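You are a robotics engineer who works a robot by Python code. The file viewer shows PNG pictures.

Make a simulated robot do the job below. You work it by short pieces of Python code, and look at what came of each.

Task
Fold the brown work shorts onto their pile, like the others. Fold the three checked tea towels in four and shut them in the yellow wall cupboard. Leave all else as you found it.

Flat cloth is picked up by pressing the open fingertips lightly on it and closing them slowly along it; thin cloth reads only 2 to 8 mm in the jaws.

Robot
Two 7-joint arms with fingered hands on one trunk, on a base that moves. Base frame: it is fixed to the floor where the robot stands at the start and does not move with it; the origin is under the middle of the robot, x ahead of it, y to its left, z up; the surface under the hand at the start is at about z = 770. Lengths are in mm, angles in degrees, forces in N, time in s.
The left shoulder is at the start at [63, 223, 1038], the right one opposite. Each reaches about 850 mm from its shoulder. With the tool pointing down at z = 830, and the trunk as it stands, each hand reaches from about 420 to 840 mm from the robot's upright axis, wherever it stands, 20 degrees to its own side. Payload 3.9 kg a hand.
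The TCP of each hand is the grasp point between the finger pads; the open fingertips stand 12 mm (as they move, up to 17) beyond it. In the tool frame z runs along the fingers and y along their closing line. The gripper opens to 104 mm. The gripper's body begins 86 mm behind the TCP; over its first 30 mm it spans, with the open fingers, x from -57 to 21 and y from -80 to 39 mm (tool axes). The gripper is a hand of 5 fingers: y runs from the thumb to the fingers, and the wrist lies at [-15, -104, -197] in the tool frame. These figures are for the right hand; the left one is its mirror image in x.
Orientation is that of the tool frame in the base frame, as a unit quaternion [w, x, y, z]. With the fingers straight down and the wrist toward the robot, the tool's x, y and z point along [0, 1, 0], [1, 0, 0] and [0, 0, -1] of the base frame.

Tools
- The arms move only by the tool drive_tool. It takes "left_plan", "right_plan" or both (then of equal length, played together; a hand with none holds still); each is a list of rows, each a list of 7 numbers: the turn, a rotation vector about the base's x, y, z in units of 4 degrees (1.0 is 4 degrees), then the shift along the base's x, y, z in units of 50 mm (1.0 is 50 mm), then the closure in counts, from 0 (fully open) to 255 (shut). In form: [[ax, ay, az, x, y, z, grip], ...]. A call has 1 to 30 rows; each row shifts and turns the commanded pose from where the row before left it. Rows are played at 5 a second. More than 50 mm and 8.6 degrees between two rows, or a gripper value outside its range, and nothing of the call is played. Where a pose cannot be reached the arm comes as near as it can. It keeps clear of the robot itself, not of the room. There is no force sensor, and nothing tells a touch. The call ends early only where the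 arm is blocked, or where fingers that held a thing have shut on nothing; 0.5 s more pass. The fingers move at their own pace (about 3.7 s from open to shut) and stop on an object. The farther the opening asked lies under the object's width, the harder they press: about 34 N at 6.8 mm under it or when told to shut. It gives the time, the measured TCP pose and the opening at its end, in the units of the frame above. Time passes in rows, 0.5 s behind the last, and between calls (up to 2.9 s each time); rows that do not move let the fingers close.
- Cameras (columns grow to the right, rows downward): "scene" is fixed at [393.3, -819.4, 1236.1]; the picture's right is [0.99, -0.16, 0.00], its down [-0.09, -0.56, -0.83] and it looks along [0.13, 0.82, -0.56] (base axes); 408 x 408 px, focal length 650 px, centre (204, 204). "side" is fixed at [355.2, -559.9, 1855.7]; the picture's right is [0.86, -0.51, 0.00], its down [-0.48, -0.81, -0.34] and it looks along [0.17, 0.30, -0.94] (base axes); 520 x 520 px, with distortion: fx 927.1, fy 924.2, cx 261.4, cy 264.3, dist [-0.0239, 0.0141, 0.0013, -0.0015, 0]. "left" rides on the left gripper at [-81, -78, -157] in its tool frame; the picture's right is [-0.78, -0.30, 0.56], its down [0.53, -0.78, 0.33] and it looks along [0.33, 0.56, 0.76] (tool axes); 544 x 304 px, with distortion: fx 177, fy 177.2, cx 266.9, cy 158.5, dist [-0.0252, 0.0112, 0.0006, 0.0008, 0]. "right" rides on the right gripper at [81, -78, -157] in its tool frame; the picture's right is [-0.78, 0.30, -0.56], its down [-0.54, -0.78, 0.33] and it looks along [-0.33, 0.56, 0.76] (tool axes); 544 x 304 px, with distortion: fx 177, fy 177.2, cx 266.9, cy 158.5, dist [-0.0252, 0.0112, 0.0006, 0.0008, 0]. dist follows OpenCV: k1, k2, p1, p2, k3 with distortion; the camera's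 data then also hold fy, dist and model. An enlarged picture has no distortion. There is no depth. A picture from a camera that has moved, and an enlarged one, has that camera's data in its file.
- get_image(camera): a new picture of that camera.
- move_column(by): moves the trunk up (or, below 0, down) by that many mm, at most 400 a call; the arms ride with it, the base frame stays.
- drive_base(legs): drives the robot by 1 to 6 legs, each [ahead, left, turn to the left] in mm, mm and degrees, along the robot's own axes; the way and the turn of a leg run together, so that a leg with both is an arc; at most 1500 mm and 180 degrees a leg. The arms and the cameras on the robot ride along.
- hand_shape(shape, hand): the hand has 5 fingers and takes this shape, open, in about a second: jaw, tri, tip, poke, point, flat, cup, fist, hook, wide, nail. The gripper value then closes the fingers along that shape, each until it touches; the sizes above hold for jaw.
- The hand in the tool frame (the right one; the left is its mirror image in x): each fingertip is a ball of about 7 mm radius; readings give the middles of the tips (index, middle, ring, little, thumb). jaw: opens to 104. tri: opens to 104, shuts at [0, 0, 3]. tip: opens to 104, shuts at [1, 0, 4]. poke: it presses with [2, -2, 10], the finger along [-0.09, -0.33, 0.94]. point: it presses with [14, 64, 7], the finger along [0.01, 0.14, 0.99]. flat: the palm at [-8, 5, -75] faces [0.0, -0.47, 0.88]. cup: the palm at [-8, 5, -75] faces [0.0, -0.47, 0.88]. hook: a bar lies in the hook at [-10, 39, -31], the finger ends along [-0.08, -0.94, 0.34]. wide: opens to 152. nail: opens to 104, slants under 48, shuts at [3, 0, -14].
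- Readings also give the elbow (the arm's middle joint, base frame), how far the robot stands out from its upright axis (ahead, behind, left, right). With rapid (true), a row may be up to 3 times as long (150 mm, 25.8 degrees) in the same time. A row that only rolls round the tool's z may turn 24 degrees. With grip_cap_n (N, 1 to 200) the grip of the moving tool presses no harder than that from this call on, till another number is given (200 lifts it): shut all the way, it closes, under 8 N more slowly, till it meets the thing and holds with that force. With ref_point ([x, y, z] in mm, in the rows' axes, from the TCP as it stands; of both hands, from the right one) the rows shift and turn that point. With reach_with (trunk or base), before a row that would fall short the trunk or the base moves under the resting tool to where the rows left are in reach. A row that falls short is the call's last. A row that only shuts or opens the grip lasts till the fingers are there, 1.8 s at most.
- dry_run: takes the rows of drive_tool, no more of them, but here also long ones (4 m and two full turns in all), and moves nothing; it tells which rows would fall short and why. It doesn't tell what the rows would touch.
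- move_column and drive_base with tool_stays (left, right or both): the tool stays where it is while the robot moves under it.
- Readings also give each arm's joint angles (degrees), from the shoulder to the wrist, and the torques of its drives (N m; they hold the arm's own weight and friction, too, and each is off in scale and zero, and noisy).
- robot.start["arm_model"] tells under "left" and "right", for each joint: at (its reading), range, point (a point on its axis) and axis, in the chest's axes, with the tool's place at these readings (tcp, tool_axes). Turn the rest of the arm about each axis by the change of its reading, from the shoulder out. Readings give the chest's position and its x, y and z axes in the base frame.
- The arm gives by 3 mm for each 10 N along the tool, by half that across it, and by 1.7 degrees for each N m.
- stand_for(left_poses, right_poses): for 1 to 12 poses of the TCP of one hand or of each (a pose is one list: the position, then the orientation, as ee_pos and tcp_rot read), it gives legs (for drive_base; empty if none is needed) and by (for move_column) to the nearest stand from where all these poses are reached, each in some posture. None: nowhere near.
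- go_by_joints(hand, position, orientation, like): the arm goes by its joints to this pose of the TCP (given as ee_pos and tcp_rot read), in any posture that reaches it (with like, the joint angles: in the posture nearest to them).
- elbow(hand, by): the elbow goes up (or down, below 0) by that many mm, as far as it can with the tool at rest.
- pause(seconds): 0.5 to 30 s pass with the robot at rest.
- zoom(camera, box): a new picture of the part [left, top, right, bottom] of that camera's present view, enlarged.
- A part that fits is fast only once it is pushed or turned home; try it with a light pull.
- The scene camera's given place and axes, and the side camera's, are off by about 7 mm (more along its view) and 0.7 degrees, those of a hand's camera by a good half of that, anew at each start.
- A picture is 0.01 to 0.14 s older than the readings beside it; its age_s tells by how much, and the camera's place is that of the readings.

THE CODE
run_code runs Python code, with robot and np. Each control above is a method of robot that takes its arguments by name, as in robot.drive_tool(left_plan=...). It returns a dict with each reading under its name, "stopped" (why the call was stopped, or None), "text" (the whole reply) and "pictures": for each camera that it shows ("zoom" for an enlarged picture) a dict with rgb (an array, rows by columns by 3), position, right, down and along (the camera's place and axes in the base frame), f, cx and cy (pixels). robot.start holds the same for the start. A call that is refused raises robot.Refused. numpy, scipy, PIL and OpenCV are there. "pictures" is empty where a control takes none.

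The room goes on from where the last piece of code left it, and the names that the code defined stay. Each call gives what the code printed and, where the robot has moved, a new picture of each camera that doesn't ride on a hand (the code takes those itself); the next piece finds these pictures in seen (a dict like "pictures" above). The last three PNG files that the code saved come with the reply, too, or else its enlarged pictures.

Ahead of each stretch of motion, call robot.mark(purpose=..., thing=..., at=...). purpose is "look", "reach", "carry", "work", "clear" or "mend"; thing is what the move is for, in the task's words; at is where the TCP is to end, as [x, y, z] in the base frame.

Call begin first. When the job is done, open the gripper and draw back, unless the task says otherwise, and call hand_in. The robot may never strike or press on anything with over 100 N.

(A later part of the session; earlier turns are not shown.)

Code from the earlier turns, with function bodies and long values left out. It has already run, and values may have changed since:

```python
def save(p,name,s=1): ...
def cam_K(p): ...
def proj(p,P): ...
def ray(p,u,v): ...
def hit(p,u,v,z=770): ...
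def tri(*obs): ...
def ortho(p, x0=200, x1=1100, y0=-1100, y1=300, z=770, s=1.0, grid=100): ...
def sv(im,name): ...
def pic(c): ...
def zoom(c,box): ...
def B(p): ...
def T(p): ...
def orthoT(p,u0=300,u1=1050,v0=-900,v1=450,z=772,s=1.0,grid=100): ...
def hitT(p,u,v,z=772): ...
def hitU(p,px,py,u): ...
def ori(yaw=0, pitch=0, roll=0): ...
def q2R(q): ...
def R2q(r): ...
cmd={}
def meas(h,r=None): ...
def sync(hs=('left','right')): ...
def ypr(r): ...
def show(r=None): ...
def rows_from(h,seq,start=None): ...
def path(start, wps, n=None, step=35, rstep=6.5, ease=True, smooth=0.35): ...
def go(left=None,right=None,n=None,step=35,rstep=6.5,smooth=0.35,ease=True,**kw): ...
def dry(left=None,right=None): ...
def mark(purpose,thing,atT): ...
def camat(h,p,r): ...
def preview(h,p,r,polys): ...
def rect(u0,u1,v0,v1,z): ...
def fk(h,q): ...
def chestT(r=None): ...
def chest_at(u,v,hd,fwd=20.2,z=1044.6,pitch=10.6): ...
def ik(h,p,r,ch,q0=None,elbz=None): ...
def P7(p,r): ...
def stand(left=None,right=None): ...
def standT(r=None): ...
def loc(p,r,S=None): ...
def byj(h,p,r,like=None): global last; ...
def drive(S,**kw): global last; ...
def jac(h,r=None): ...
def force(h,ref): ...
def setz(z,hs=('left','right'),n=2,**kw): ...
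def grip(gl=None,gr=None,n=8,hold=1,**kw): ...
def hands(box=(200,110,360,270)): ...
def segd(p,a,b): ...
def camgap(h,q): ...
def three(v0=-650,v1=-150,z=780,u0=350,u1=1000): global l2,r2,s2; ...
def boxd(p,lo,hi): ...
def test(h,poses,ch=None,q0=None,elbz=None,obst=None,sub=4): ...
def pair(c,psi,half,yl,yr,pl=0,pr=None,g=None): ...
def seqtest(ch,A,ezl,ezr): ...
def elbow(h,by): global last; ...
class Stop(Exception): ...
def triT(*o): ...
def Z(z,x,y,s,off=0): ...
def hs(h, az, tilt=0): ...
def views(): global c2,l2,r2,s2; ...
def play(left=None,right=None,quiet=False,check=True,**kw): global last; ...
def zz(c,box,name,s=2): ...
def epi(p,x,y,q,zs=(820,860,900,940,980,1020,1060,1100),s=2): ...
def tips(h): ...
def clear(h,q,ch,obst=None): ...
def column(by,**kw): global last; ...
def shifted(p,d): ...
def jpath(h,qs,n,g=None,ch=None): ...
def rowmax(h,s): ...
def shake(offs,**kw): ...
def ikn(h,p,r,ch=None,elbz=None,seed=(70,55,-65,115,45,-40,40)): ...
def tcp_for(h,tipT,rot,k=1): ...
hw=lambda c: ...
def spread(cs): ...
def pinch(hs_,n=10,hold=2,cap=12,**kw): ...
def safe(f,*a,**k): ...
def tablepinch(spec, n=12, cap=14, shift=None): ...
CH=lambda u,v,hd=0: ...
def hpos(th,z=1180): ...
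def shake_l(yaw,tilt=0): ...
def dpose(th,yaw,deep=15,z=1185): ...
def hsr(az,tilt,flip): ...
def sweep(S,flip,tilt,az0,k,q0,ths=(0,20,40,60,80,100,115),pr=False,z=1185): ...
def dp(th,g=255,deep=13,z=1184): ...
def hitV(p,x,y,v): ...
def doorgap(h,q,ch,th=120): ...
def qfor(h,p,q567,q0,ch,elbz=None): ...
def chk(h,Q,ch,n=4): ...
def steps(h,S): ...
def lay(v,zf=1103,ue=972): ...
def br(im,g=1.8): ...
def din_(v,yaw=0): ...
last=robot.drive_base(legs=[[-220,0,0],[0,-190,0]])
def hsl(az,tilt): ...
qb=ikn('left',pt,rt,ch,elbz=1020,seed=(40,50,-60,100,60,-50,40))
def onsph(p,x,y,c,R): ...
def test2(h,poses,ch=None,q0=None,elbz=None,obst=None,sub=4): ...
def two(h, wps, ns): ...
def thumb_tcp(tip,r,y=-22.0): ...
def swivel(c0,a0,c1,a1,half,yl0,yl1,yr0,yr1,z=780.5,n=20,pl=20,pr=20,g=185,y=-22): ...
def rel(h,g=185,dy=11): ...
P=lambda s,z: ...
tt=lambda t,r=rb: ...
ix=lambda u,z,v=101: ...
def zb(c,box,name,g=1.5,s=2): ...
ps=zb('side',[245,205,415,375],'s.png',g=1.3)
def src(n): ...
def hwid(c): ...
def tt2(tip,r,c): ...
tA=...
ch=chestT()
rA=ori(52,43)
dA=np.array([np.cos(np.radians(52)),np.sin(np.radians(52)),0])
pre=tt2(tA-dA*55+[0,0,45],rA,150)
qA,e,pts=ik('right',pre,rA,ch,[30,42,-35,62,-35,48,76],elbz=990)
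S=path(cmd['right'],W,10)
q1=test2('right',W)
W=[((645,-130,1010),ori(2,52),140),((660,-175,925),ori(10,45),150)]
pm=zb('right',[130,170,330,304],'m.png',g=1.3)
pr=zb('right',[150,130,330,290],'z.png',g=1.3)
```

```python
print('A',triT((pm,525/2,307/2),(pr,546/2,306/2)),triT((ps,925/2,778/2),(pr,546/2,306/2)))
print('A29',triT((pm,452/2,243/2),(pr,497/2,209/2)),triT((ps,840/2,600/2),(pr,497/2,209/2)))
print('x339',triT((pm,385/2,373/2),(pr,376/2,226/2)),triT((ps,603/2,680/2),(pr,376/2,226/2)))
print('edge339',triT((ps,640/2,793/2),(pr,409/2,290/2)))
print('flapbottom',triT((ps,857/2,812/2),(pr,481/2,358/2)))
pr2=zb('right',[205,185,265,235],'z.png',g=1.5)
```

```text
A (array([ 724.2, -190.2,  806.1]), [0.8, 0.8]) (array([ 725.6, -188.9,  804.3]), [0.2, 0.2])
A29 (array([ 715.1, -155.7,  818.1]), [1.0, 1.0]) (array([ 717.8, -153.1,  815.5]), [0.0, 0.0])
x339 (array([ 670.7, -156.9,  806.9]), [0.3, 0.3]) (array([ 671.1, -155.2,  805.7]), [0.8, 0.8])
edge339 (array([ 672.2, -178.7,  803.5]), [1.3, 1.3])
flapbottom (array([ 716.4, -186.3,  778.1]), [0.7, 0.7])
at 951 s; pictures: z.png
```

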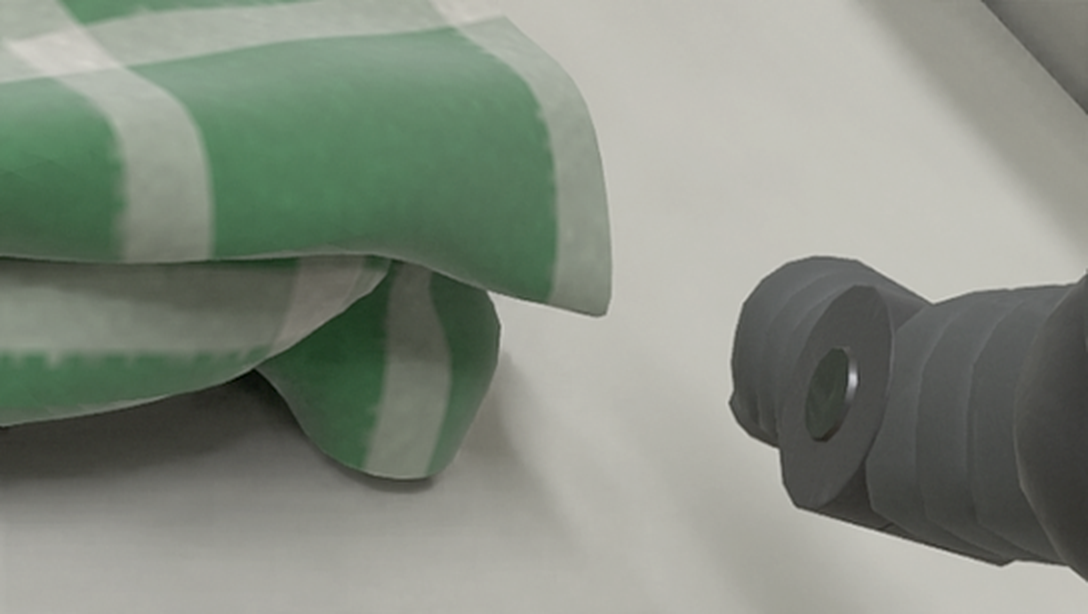

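```python
tA=np.array([711,-183,793.])
W=[(tt2(tA-dA*30+[0,0,4],rA,150),rA,150),(tt2(tA,rA,150),rA,150)]
mark('reach','green tea towel: free corner',W[-1][0])
go(right=W,n=9,smooth=0.25)
print(tips('right')[[0,4]])
pr=zb('right',[205,150,305,240],'z.png',g=1.5)
pc=zb('scene',[320,230,408,335],'c.png',g=1.4)
```

```text
t 954.3 stopped: None
  left [633.5 237.7 864.8] ypr [-0.1 37.8 -0.2] w 28.8 err [-0.  -0.9  0.1] elb [262.8 506.7 968. ] q [ 25.6  44.6 -57.8 117.5 -28.8 -60.5  80.5]
  right [ 722.4 -168.8  814.4] ypr [51.7 43.2  0.1] w 42.8 err [-0.  -0.4 -0.1] elb [ 311.9 -345.   971. ] q [ 34.2  37.  -34.4  57.3 -43.2  47.6  80.8]
  base [134.8  66.9] 0.0 chest [ 114.4   65.3 1188.9] trunk [-304.0, 88.0]
[[ 736.9 -150.5  831.9]
 [ 711.  -184.1  792.4]]
at 954 s; pictures: scene, side, z.png, c.png
```

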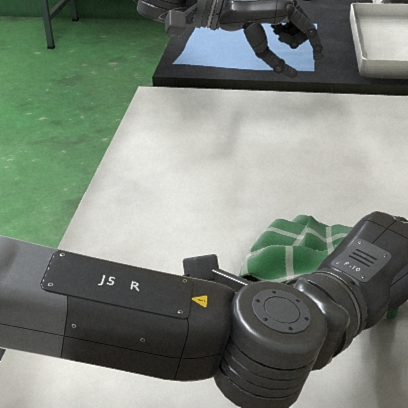

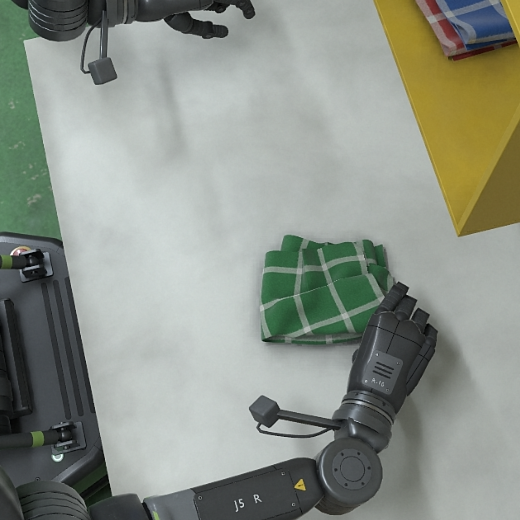

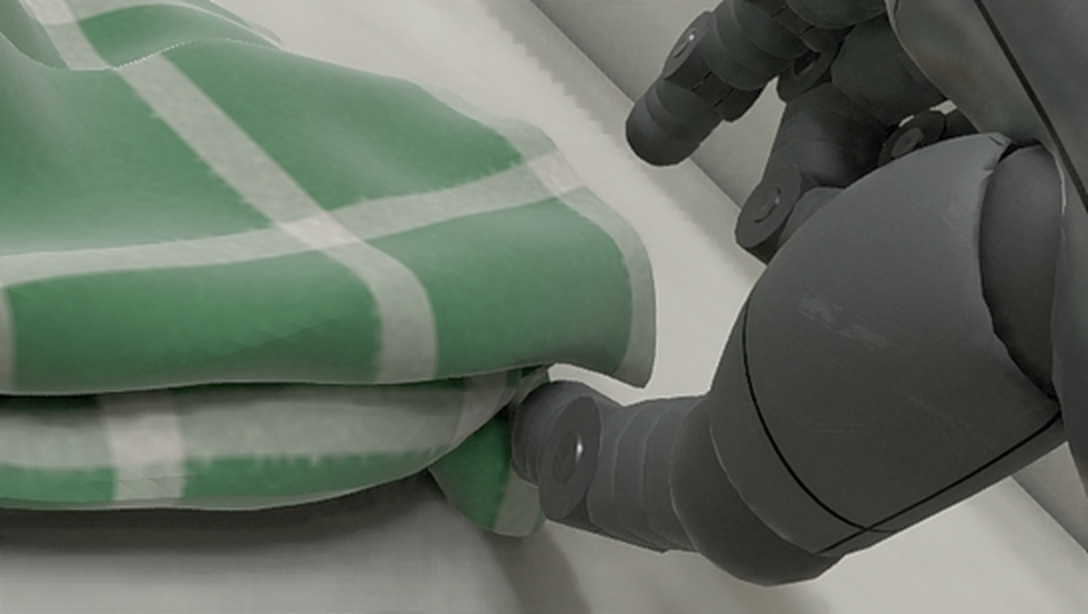

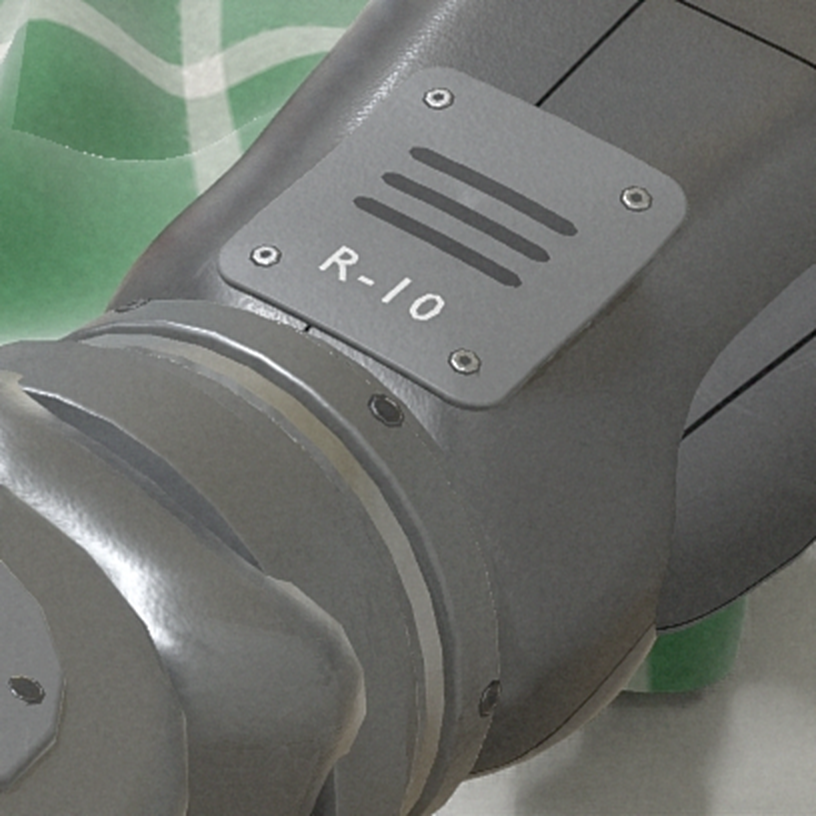

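```python
seq=two('right',[(tt2([714,-176,796],rA,150),rA,150),(tt2([714,-174,813],rA,165),rA,165)],[3,4])
play(right=seq)
print(tips('right')[[0,4]])
pr=zb('right',[205,150,305,240],'z.png',g=1.5)
```

```text
t 956.3 stopped: None
  left [633.5 237.7 864.8] ypr [-0.1 37.8 -0.2] w 28.8 err [-0.  -0.9  0.1] elb [262.8 506.7 968. ] q [ 25.6  44.6 -57.8 117.5 -28.8 -60.5  80.5]
  right [ 724.1 -161.8  832.3] ypr [51.9 43.2  0.1] w 37.2 err [-0.  -0.6 -0.1] elb [ 310.  -352.9  976. ] q [ 34.7  38.5 -35.6  61.5 -43.9  45.   84.3]
  base [134.8  66.9] 0.0 chest [ 114.4   65.4 1188.9] trunk [-304.0, 88.0]
[[ 736.8 -145.6  846.4]
 [ 713.9 -175.3  812.4]]
at 956 s; pictures: scene, side, z.png
```

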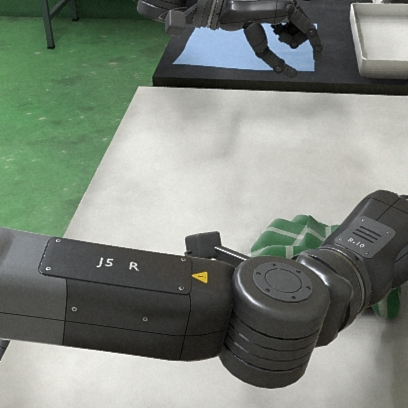

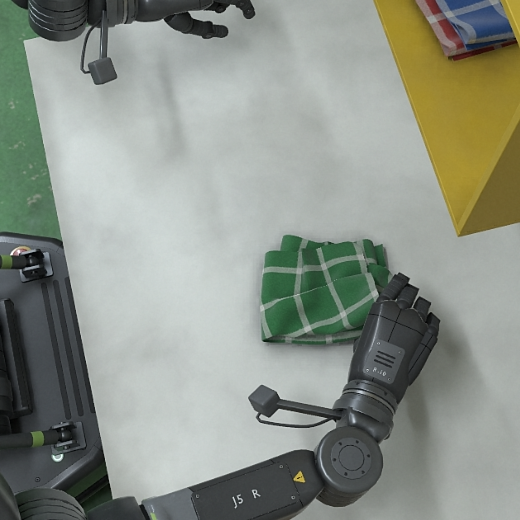

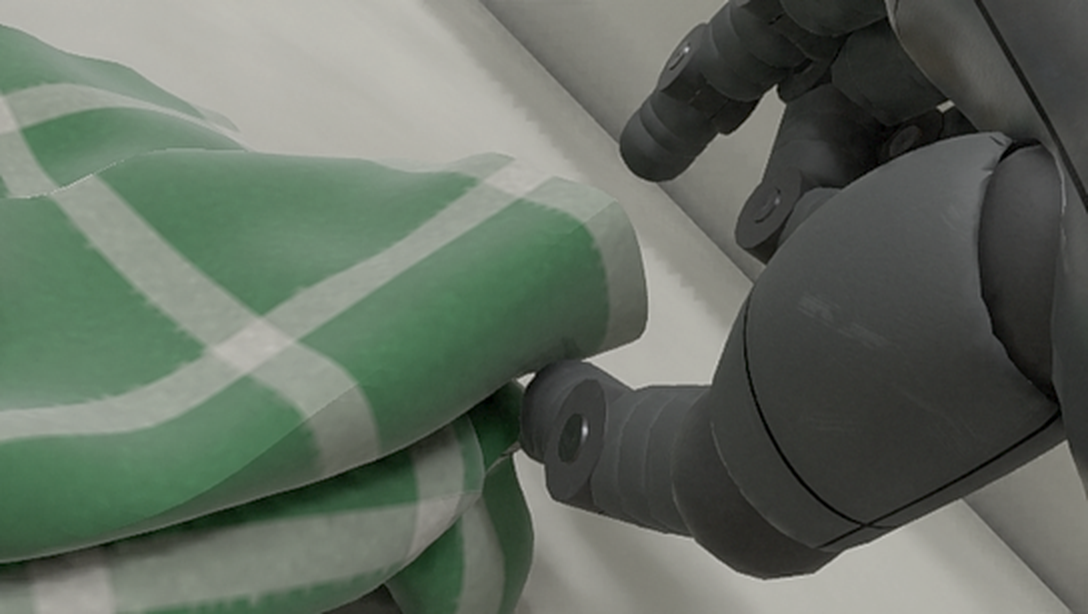

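```python
seq=[]
for i in range(1,7):
    c=165+90*i/6; tp=np.array([714-4*min(1,i/3),-174+1.5*min(1,i/3),813+4*i/6])
    seq.append((tt2(tp,rA,c),rA,c))
seq+=[seq[-1]]*3
safe(play,right=seq,grip_cap_n=14); cmd['right']=seq[-1]
print(tips('right')[[0,4]])
pr=zb('right',[205,150,305,240],'z.png',g=1.5)
mark('mend','green tea towel: lift it by the corner',(705,-160,885))
safe(go,right=[((705,-160,885),ori(48,40),255)],n=5)
pr=zb('right',[170,130,330,290],'z2.png',g=1.5)
```

```text
t 958.5 stopped: None
  left [633.4 237.7 864.8] ypr [-0.1 37.8 -0.2] w 28.8 err [-0.1 -1.   0.1] elb [262.8 506.7 968. ] q [ 25.6  44.6 -57.8 117.5 -28.8 -60.5  80.5]
  right [ 711.6 -170.6  824. ] ypr [51.7 43.2  0.1] w 0.0 err [-0.1 -0.4  0.2] elb [ 299.  -358.1  973. ] q [ 32.2  39.7 -34.4  62.6 -42.8  45.5  82.8]
  base [134.8  66.9] 0.0 chest [ 114.2   65.3 1188.9] trunk [-304.0, 88.0]
[[ 714.1 -165.3  824.6]
 [ 710.2 -174.7  814.2]]
t 960.3 stopped: None
  left [633.4 237.6 864.9] ypr [-0.1 37.8 -0.2] w 28.8 err [-0.2 -1.1  0.2] elb [262.8 506.7 968. ] q [ 25.6  44.6 -57.8 117.5 -28.8 -60.5  80.5]
  right [ 704.1 -160.4  885.2] ypr [48.  40.2  0.1] w 0.0 err [-0.9 -0.4  0.2] elb [ 286.  -399.4 1011. ] q [ 34.6  49.9 -41.5  81.2 -47.7  30.7 100.5]
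  base [134.8  66.9] 0.0 chest [ 114.1   65.2 1188.9] trunk [-304.0, 88.0]
at 960 s; pictures: scene, side, z.png, z2.png
```

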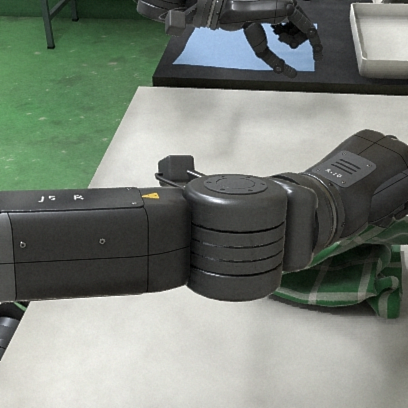

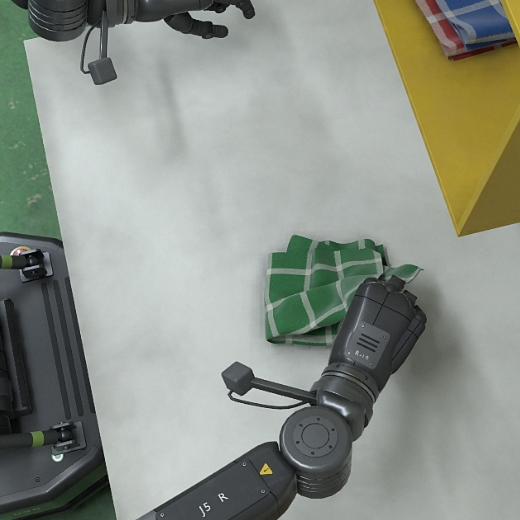

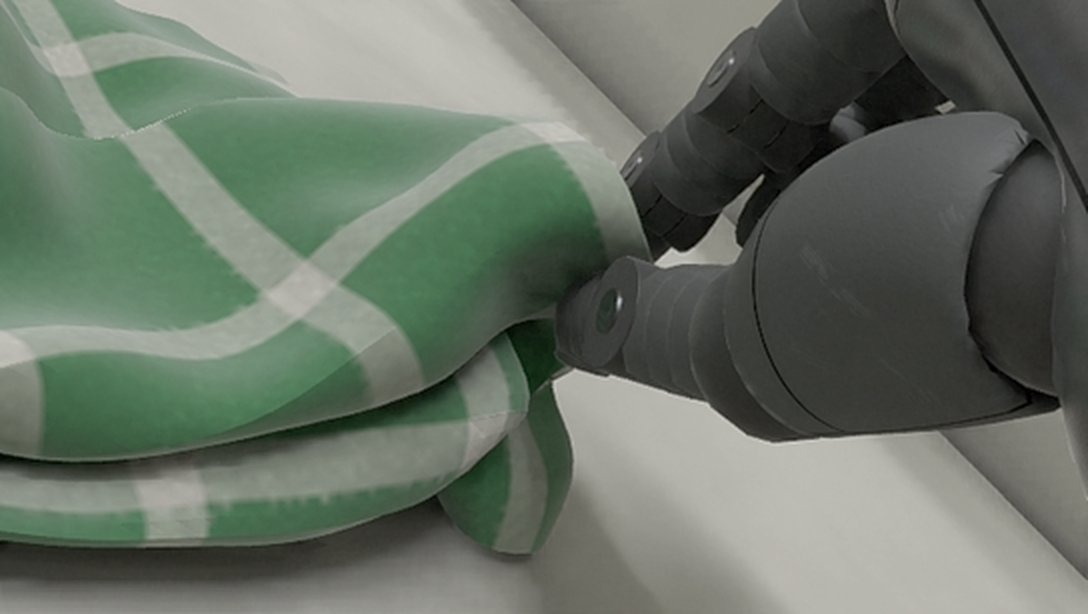

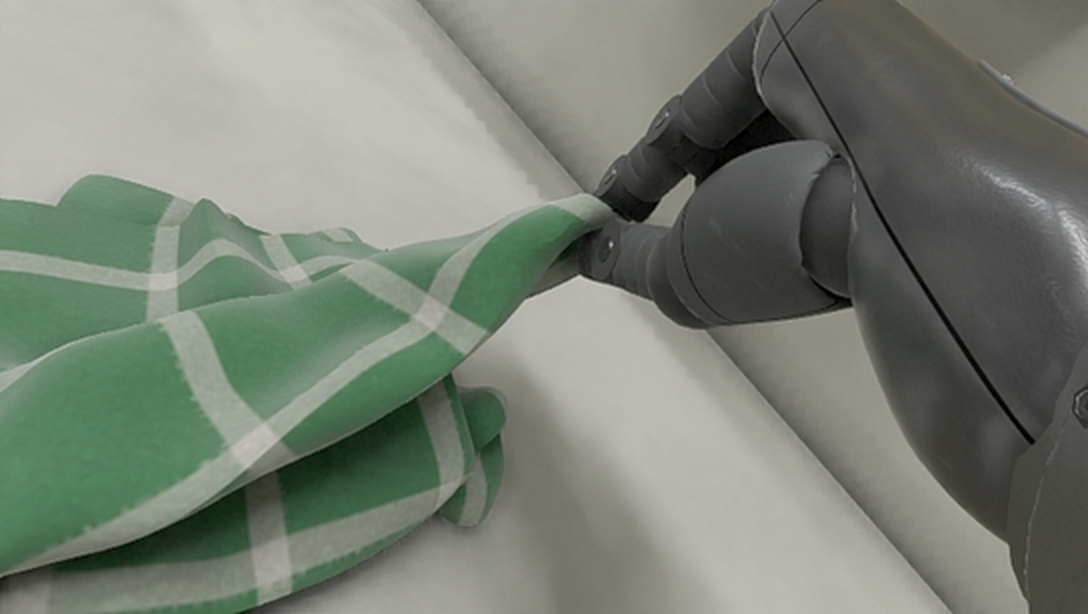

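```python
ps=zb('side',[365,245,435,315],'s.png',g=1.4)
pr=zb('right',[230,160,290,215],'z.png',g=1.6)
pc=zb('scene',[300,170,408,330],'c.png',g=1.4)
```

```text
at 961 s; pictures: s.png, z.png, c.png
```

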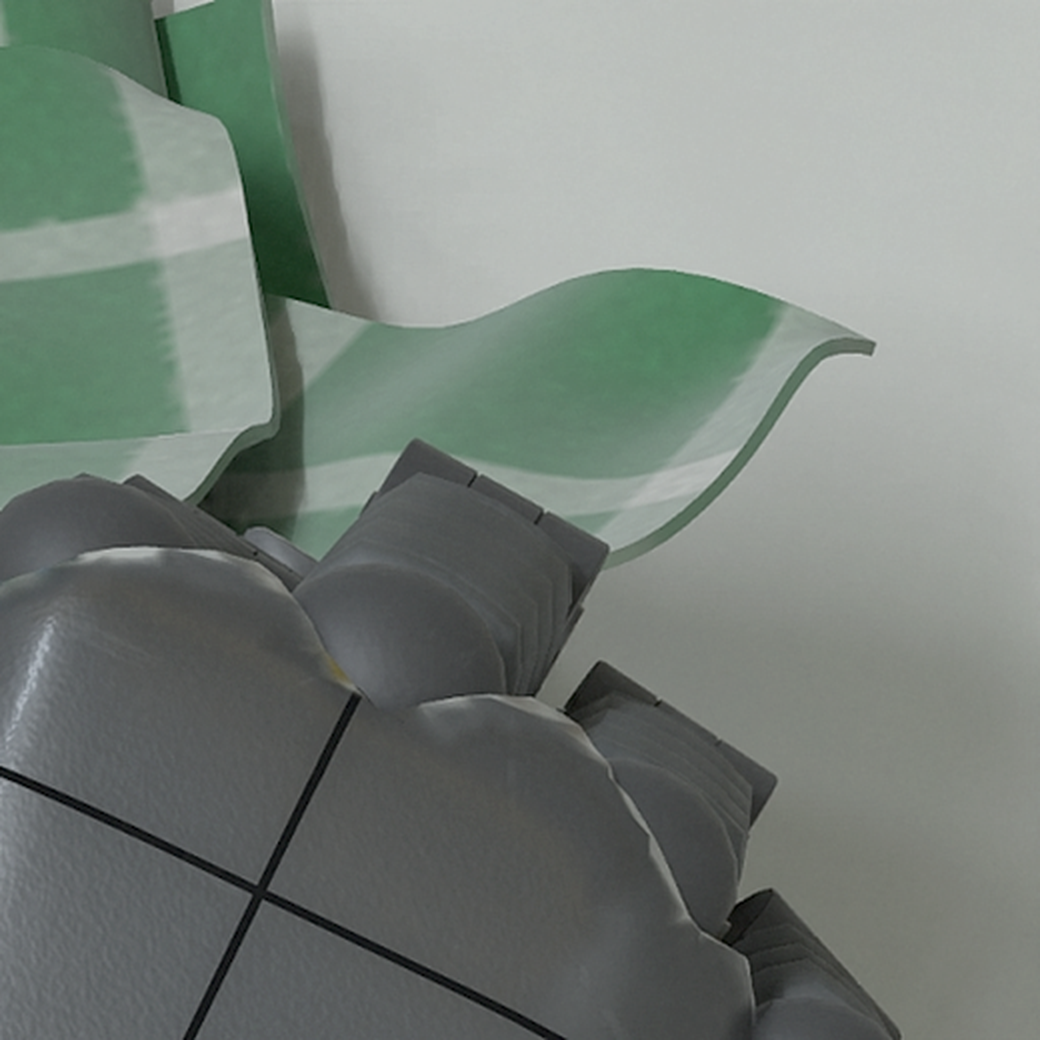

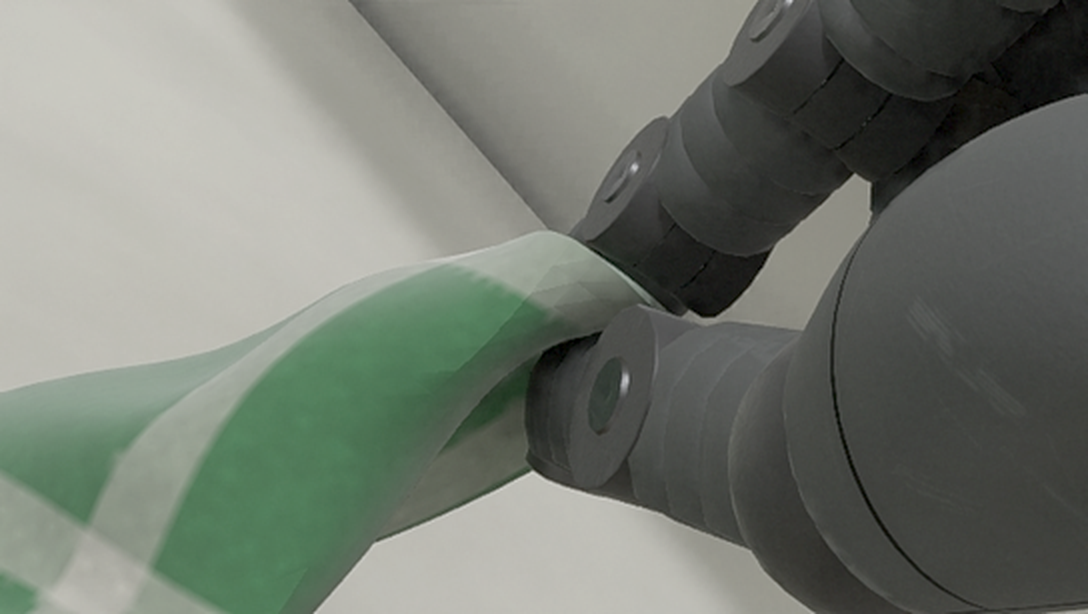

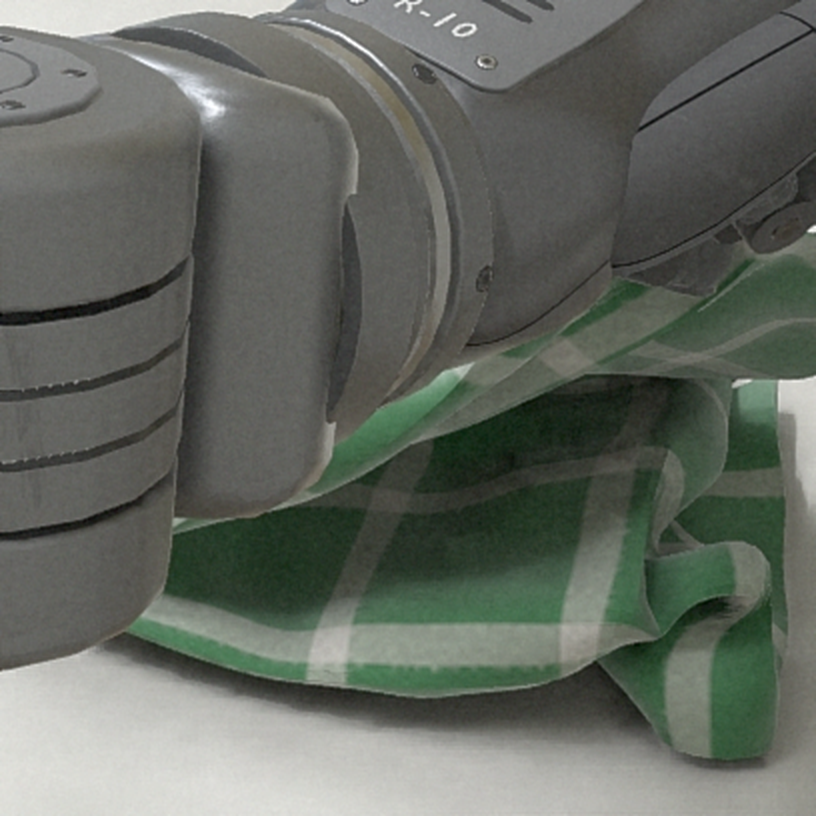

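```python
W=[((690,-110,965),ori(62,38),255),((660,45,1040),ori(88,33),255)]
q=test2('right',W)
S=path(cmd['right'],W,14); print(steps('right',S))
print(robot.dry_run(right_plan=rows_from('right',S))['text'])
print(qb)
ql=np.array(last['left_joint angles'])
print([doorgap('left',ql,CH(u,v)) for u,v in ((135,67),(80,50),(20,20),(-30,-40),(-85,-120))])
```

```text
r [ 690. -110.  965.] e 0.0 q [ 49.  51. -48.  84. -52.  42. 112.] elb [ 323. -400. 1050.] cam 104 cup/table [ 38 145] door 269
   r [ 660.   45. 1040.] e 0.0 q [ 69.  32. -58.  77. -56.  60. 120.] elb [ 421. -315. 1086.] cam 95 cup/table [ 13 182] door 103
(np.float64(3.9), np.float64(25.8))
every row is in reach
right fingertips at the last pose, as now bent (base frame): [[644.0, -136.0, 1038.0], [645.0, -175.0, 1087.0], [658.0, -185.0, 1093.0], [668.0, -193.0, 1096.0], [647.0, -145.0, 1032.0]]
[  0.7  60.1 -12.3 115.4  86.3 -24.9  43.3]
[90, 109, 128, 175, 252]
at 961 s; pictures: scene, side
```

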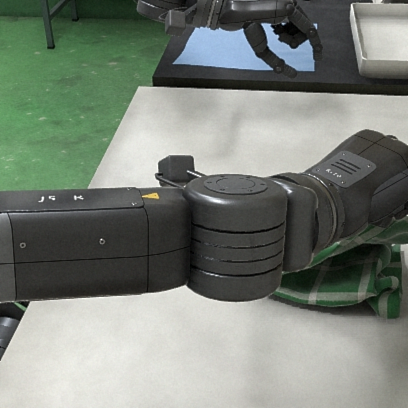

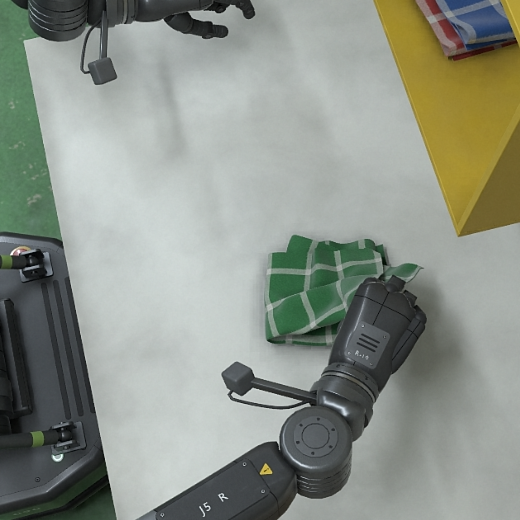

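```python
mark('mend','green tea towel: lift it and offer its corner to the left hand',(420,-165,1035))
W=[((678,-110,965),ori(62,38),255),((640,25,1035),ori(85,33),255)]
test2('right',W)
safe(go,right=W,n=14)
drive((-85,-123,0))
cmd['right']=(cmd['right'][0],cmd['right'][1],255)
views()
```

```text
r [ 678. -110.  965.] e 0.0 q [ 47.  53. -48.  87. -52.  41. 112.] elb [ 313. -407. 1051.] cam 105 cup/table [ 47 145] door 270
   r [ 640.   25. 1035.] e 0.0 q [ 66.  38. -58.  86. -58.  56. 123.] elb [ 398. -345. 1081.] cam 99 cup/table [ 34 180] door 131
t 963.8 stopped: None
  left [633.8 238.2 864.5] ypr [-0.  37.8 -0.1] w 28.8 err [ 0.2 -0.5 -0.2] elb [262.8 506.7 968. ] q [ 25.7  44.6 -57.7 117.7 -28.7 -60.6  80.4]
  right [ 639.8   25.2 1035. ] ypr [85.  33.  -0.1] w 0.0 err [-0.2  0.2  0. ] elb [ 398.9 -347.  1080. ] q [ 65.8  38.3 -57.4  86.9 -58.1  55.4 123.7]
  base [134.8  66.9] 0.0 chest [ 114.9   66.  1188. ] trunk [-304.0, 88.0]
t 966.4 stopped: None
  left [413.6  47.6 864.9] ypr [-0.1 37.8 -0.2] w 28.8 err [0. 0. 0.] elb [ 43.6 317.6 968. ] q [ 25.7  44.6 -57.7 117.7 -28.7 -60.6  80.4]
  right [ 420.  -165.7 1035.4] ypr [84.8 33.1 -0. ] w 0.0 err [0. 0. 0.] elb [ 178.8 -536.5 1080. ] q [ 65.8  38.2 -57.4  86.8 -58.   55.5 123.7]
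  base [ -85.6 -122.4] 0.1 chest [-105.6 -124.1 1188. ] trunk [-303.0, 89.0]
at 967 s; pictures: scene, side, a.png, b.png
```

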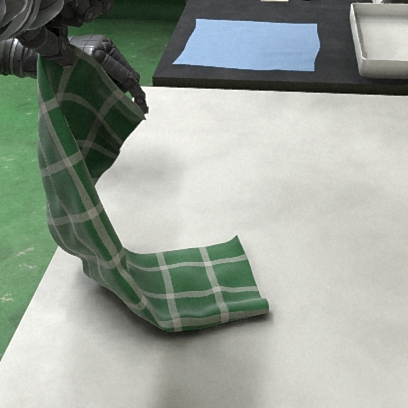

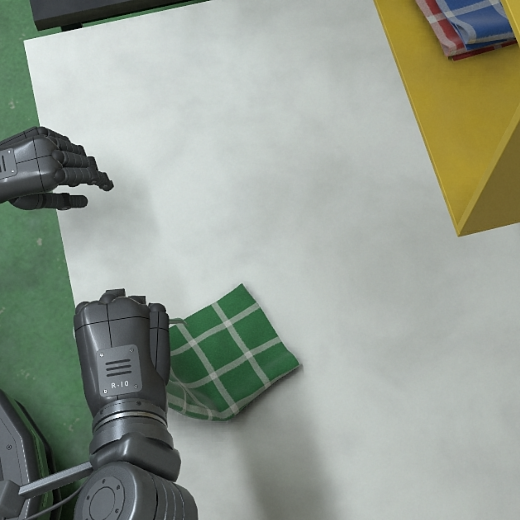

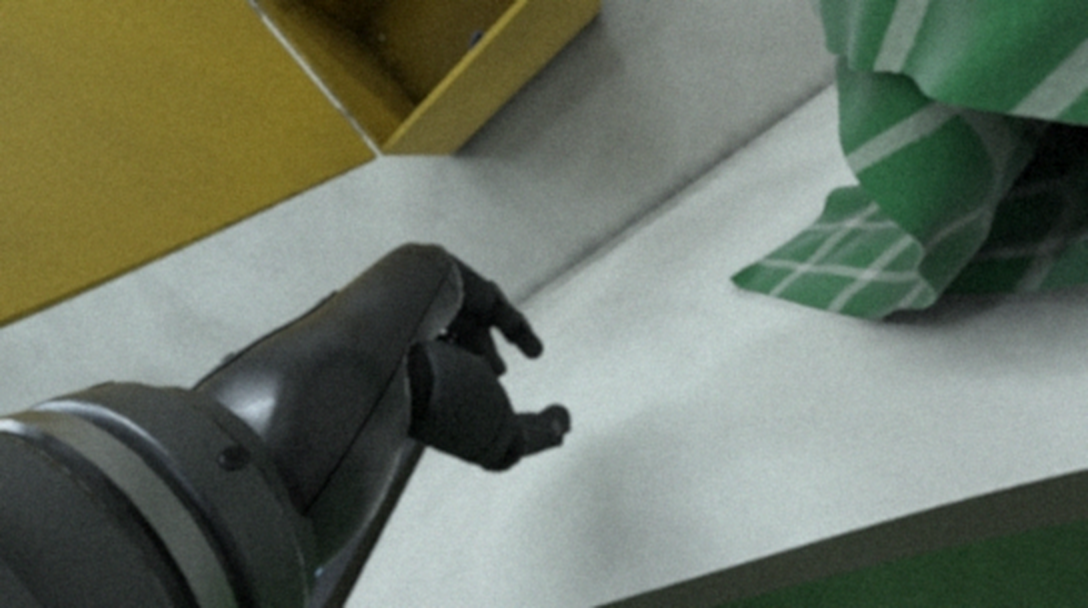

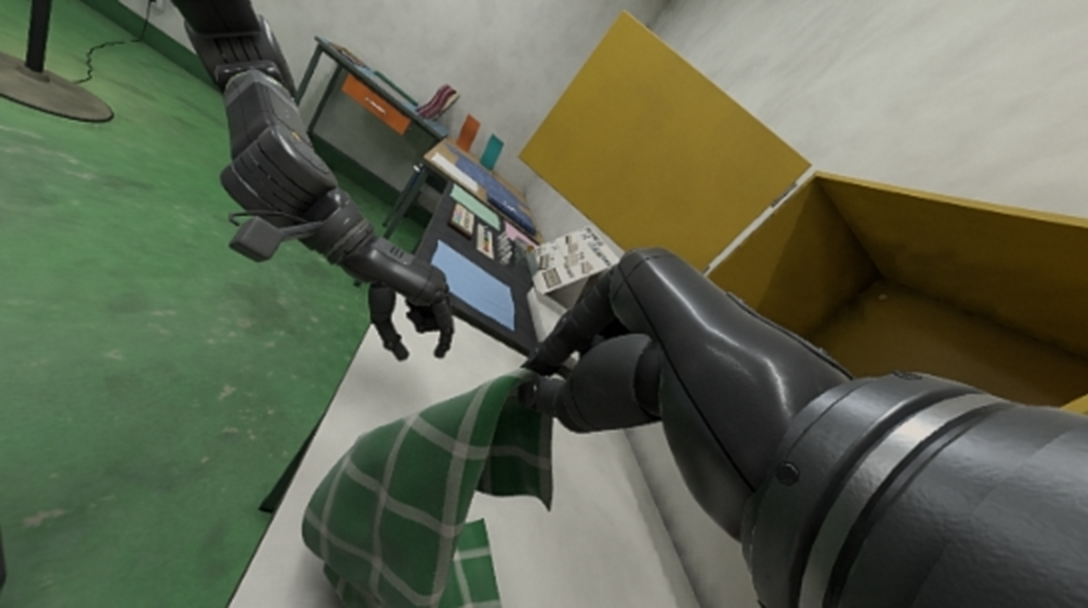

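```python
pc=zb('scene',[10,20,290,350],'c.png',g=1.4,s=3)
pr=zb('right',[130,165,320,304],'z.png',g=1.6)
pl=zb('left',[350,0,544,175],'l.png',g=1.6)
```

```text
at 969 s; pictures: c.png, z.png, l.png
```

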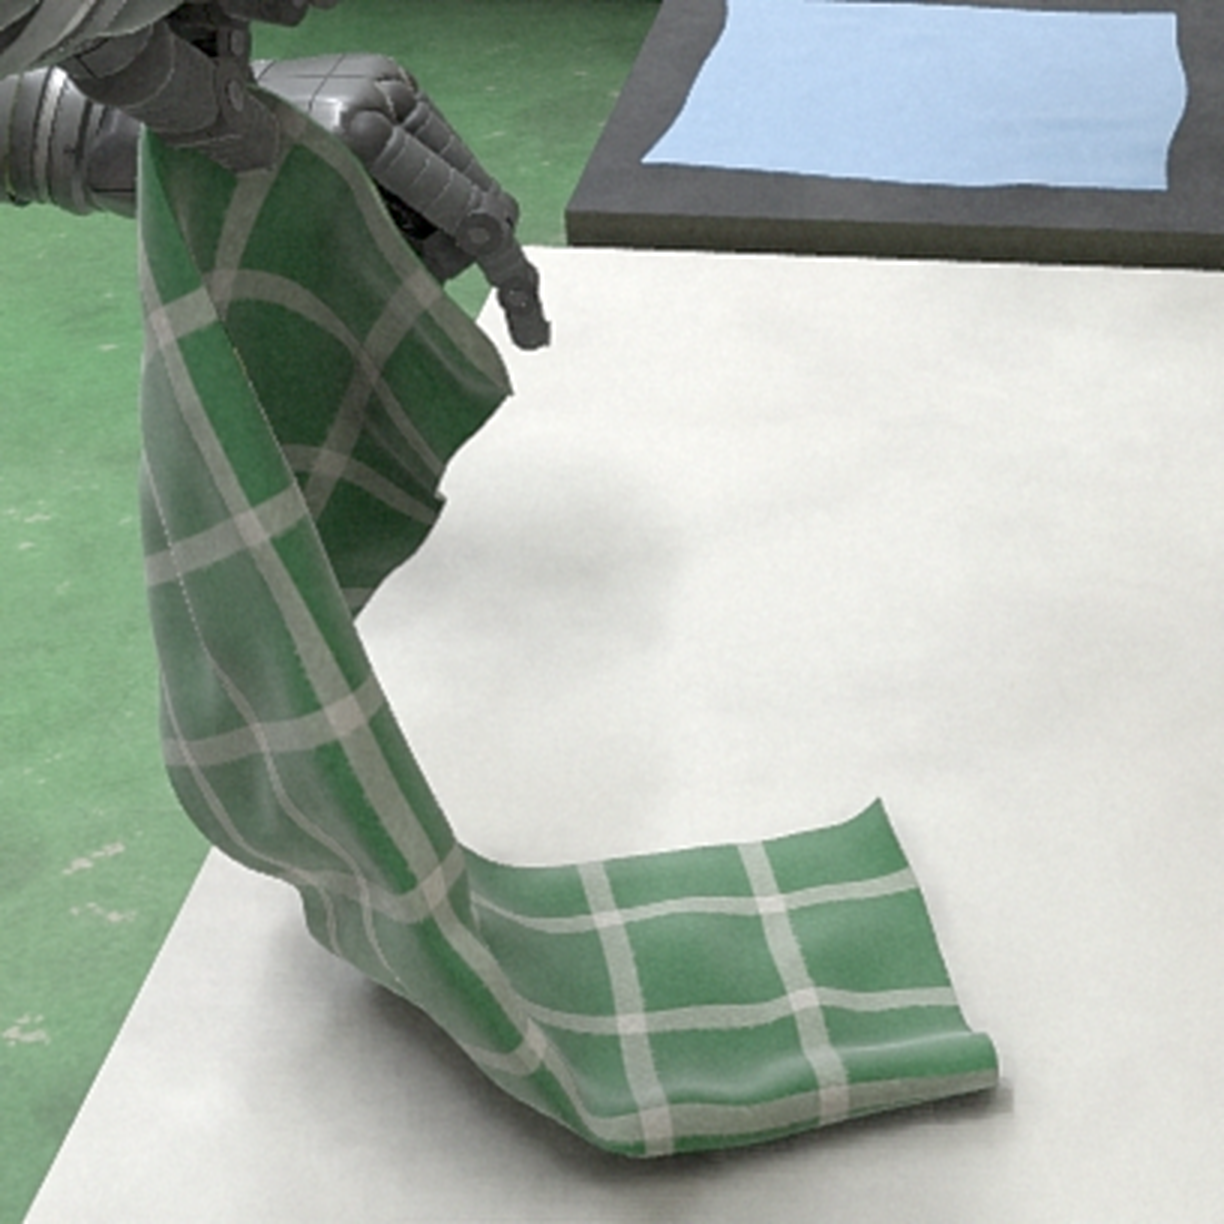

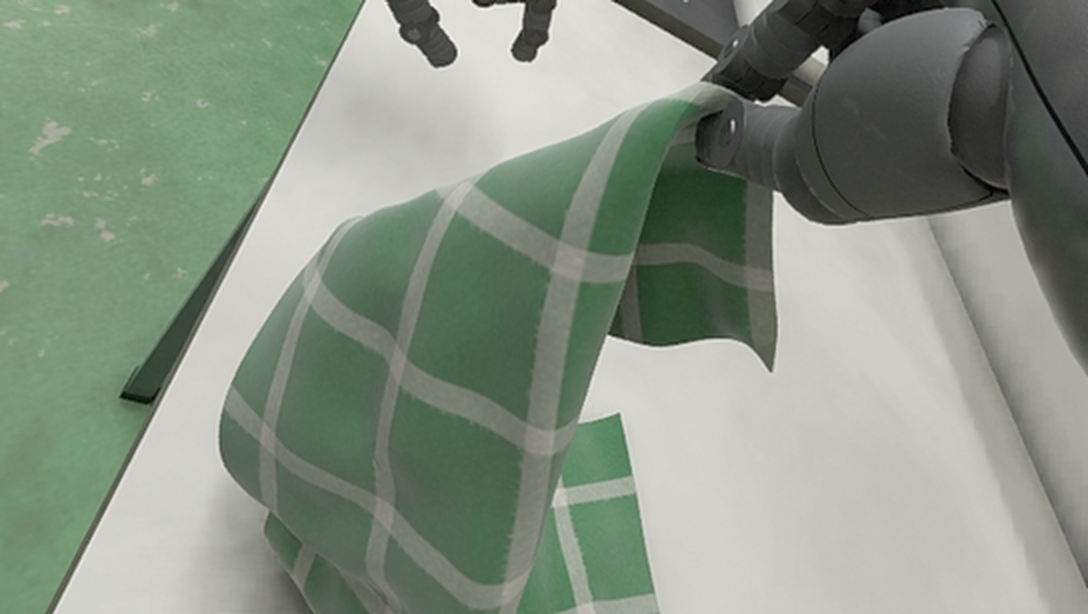

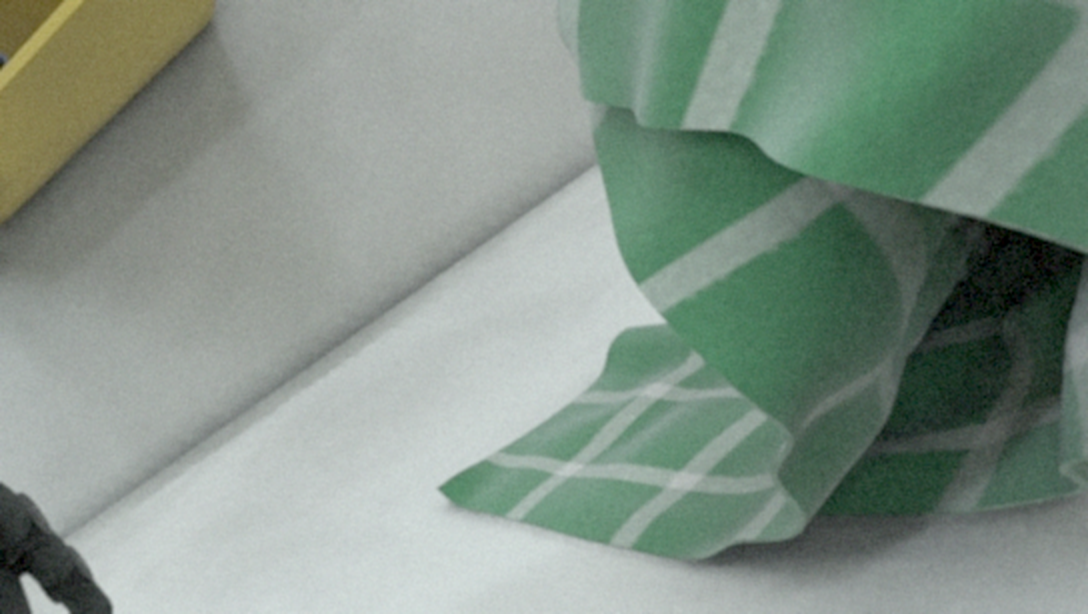

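```python
for k,(a_,b_) in {'B':((511,393),(772,371)),'Bx1':((422,288),(760,279)),'B49':((440,470),(630,340)),'Bx1_49':((367,362),(632,256)),'C':((880,798),(620,413))}.items():
    print(k,triT((pc,a_[0]/3,a_[1]/3),(pr,b_[0]/2,b_[1]/2)))
ps=zb('side',[140,270,320,440],'s.png',g=1.4)
pc2=zb('scene',[95,55,165,175],'c.png',g=2)
pr2=zb('right',[235,185,295,255],'z.png',g=2)
print(tips('right')[[0,4]])
```

```text
B (array([ 487. , -177.8,  972.2]), [0.9, 0.9])
Bx1 (array([ 465.2, -169.1,  994.2]), [1.0, 1.0])
B49 (array([ 461.8, -154.8,  936.7]), [0.7, 0.7])
Bx1_49 (array([ 443.7, -148.2,  963. ]), [0.9, 0.9])
C (array([571.3, -67.9, 776.6]), [0.1, 0.1])
[[ 416.7 -163.  1033.3]
 [ 422.9 -169.7 1027.3]]
at 969 s; pictures: s.png, c.png, z.png
```

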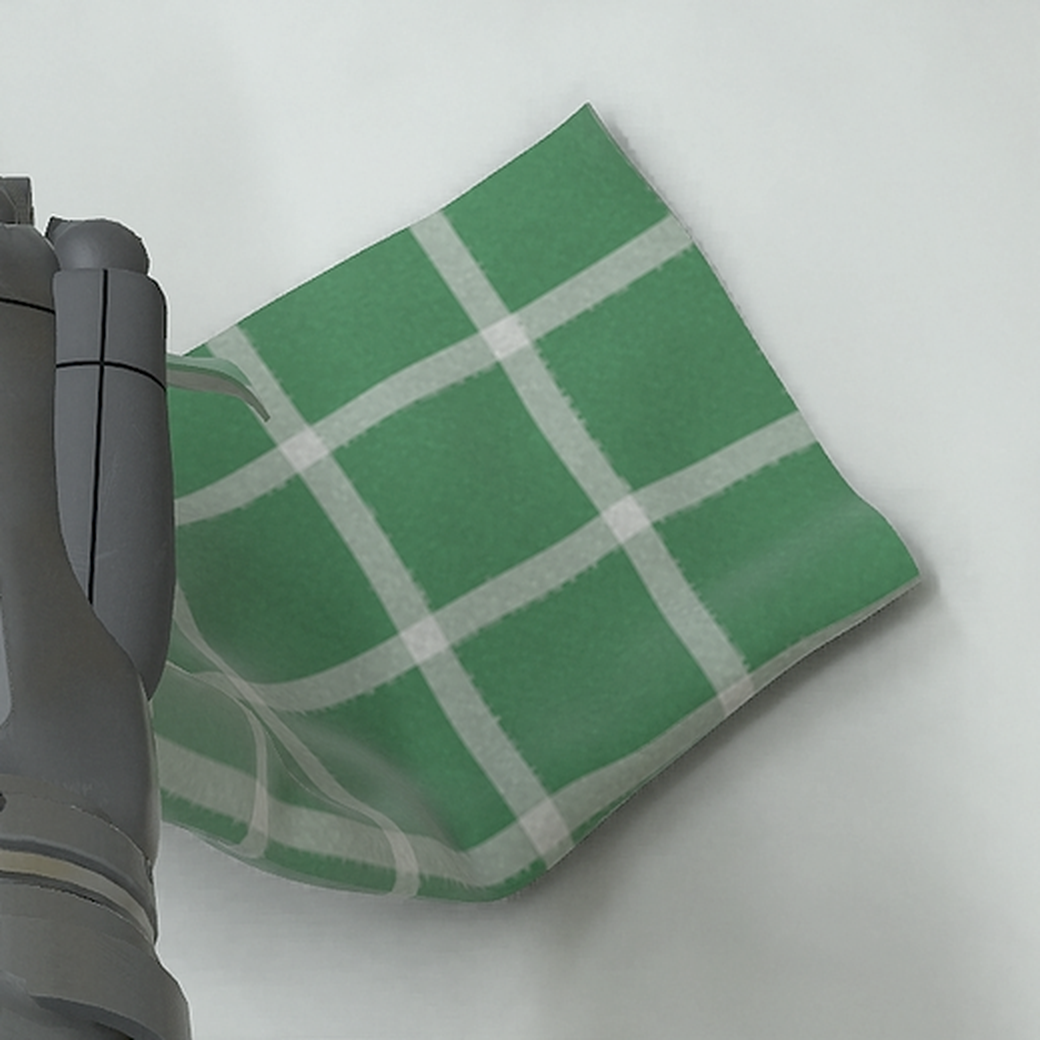

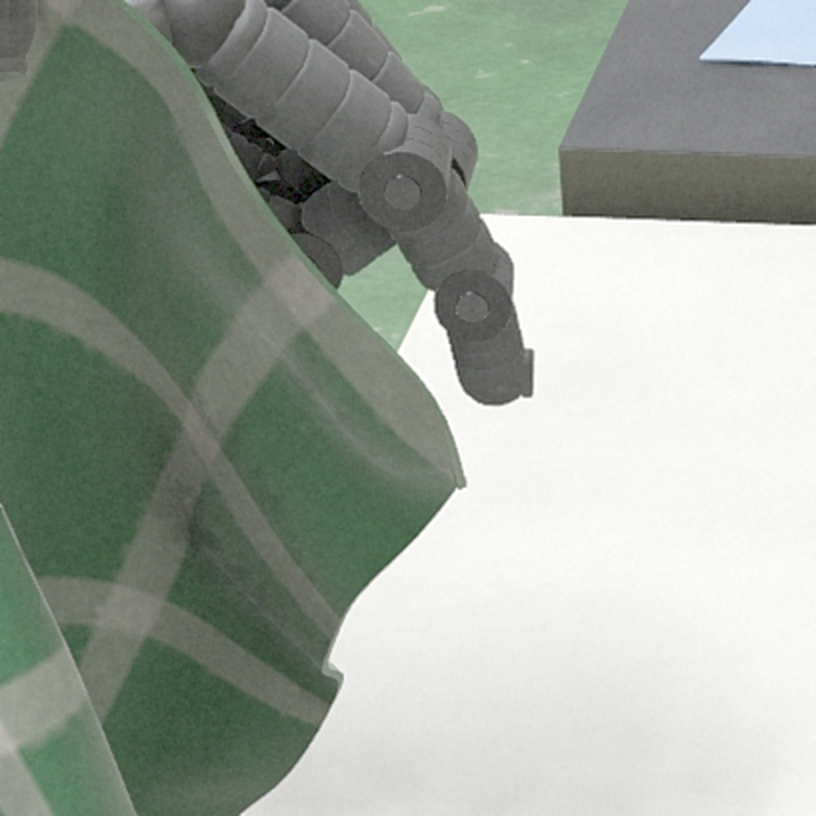

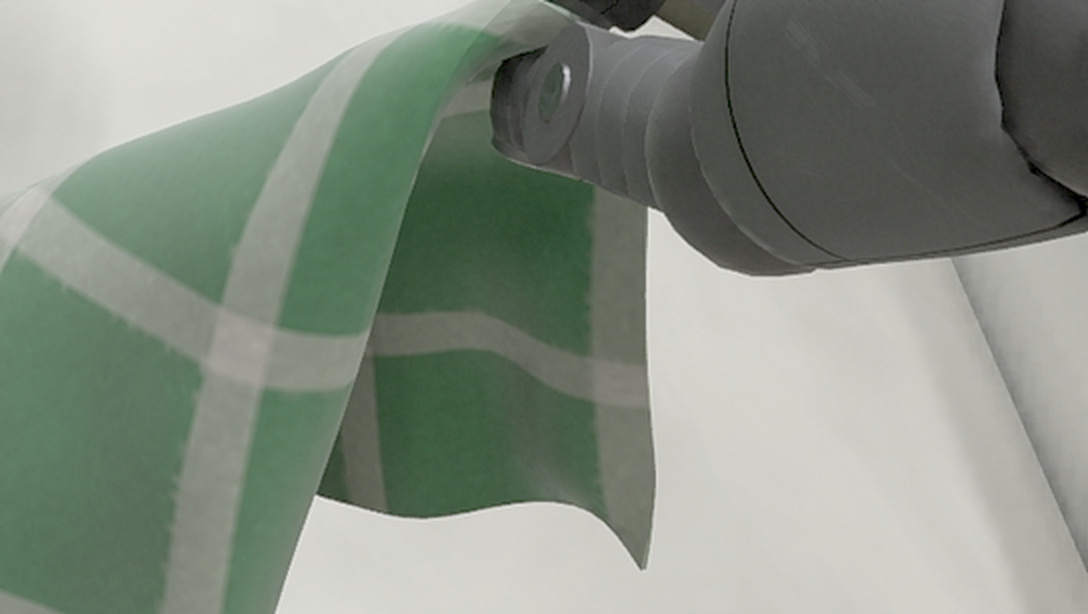

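```python
pl=zb('left',[380,0,544,110],'l.png',g=1.6)
pin=tips('right')[[0,4]].mean(0)
print(T(pl['position']),pin)
plf=pic('left'); sv(br(plf['rgb'],1.4),'lf.png')
```

```text
[256.6 -32.6 941.8] [ 419.8 -166.3 1030.3]
at 969 s; pictures: l.png, lf.png
```

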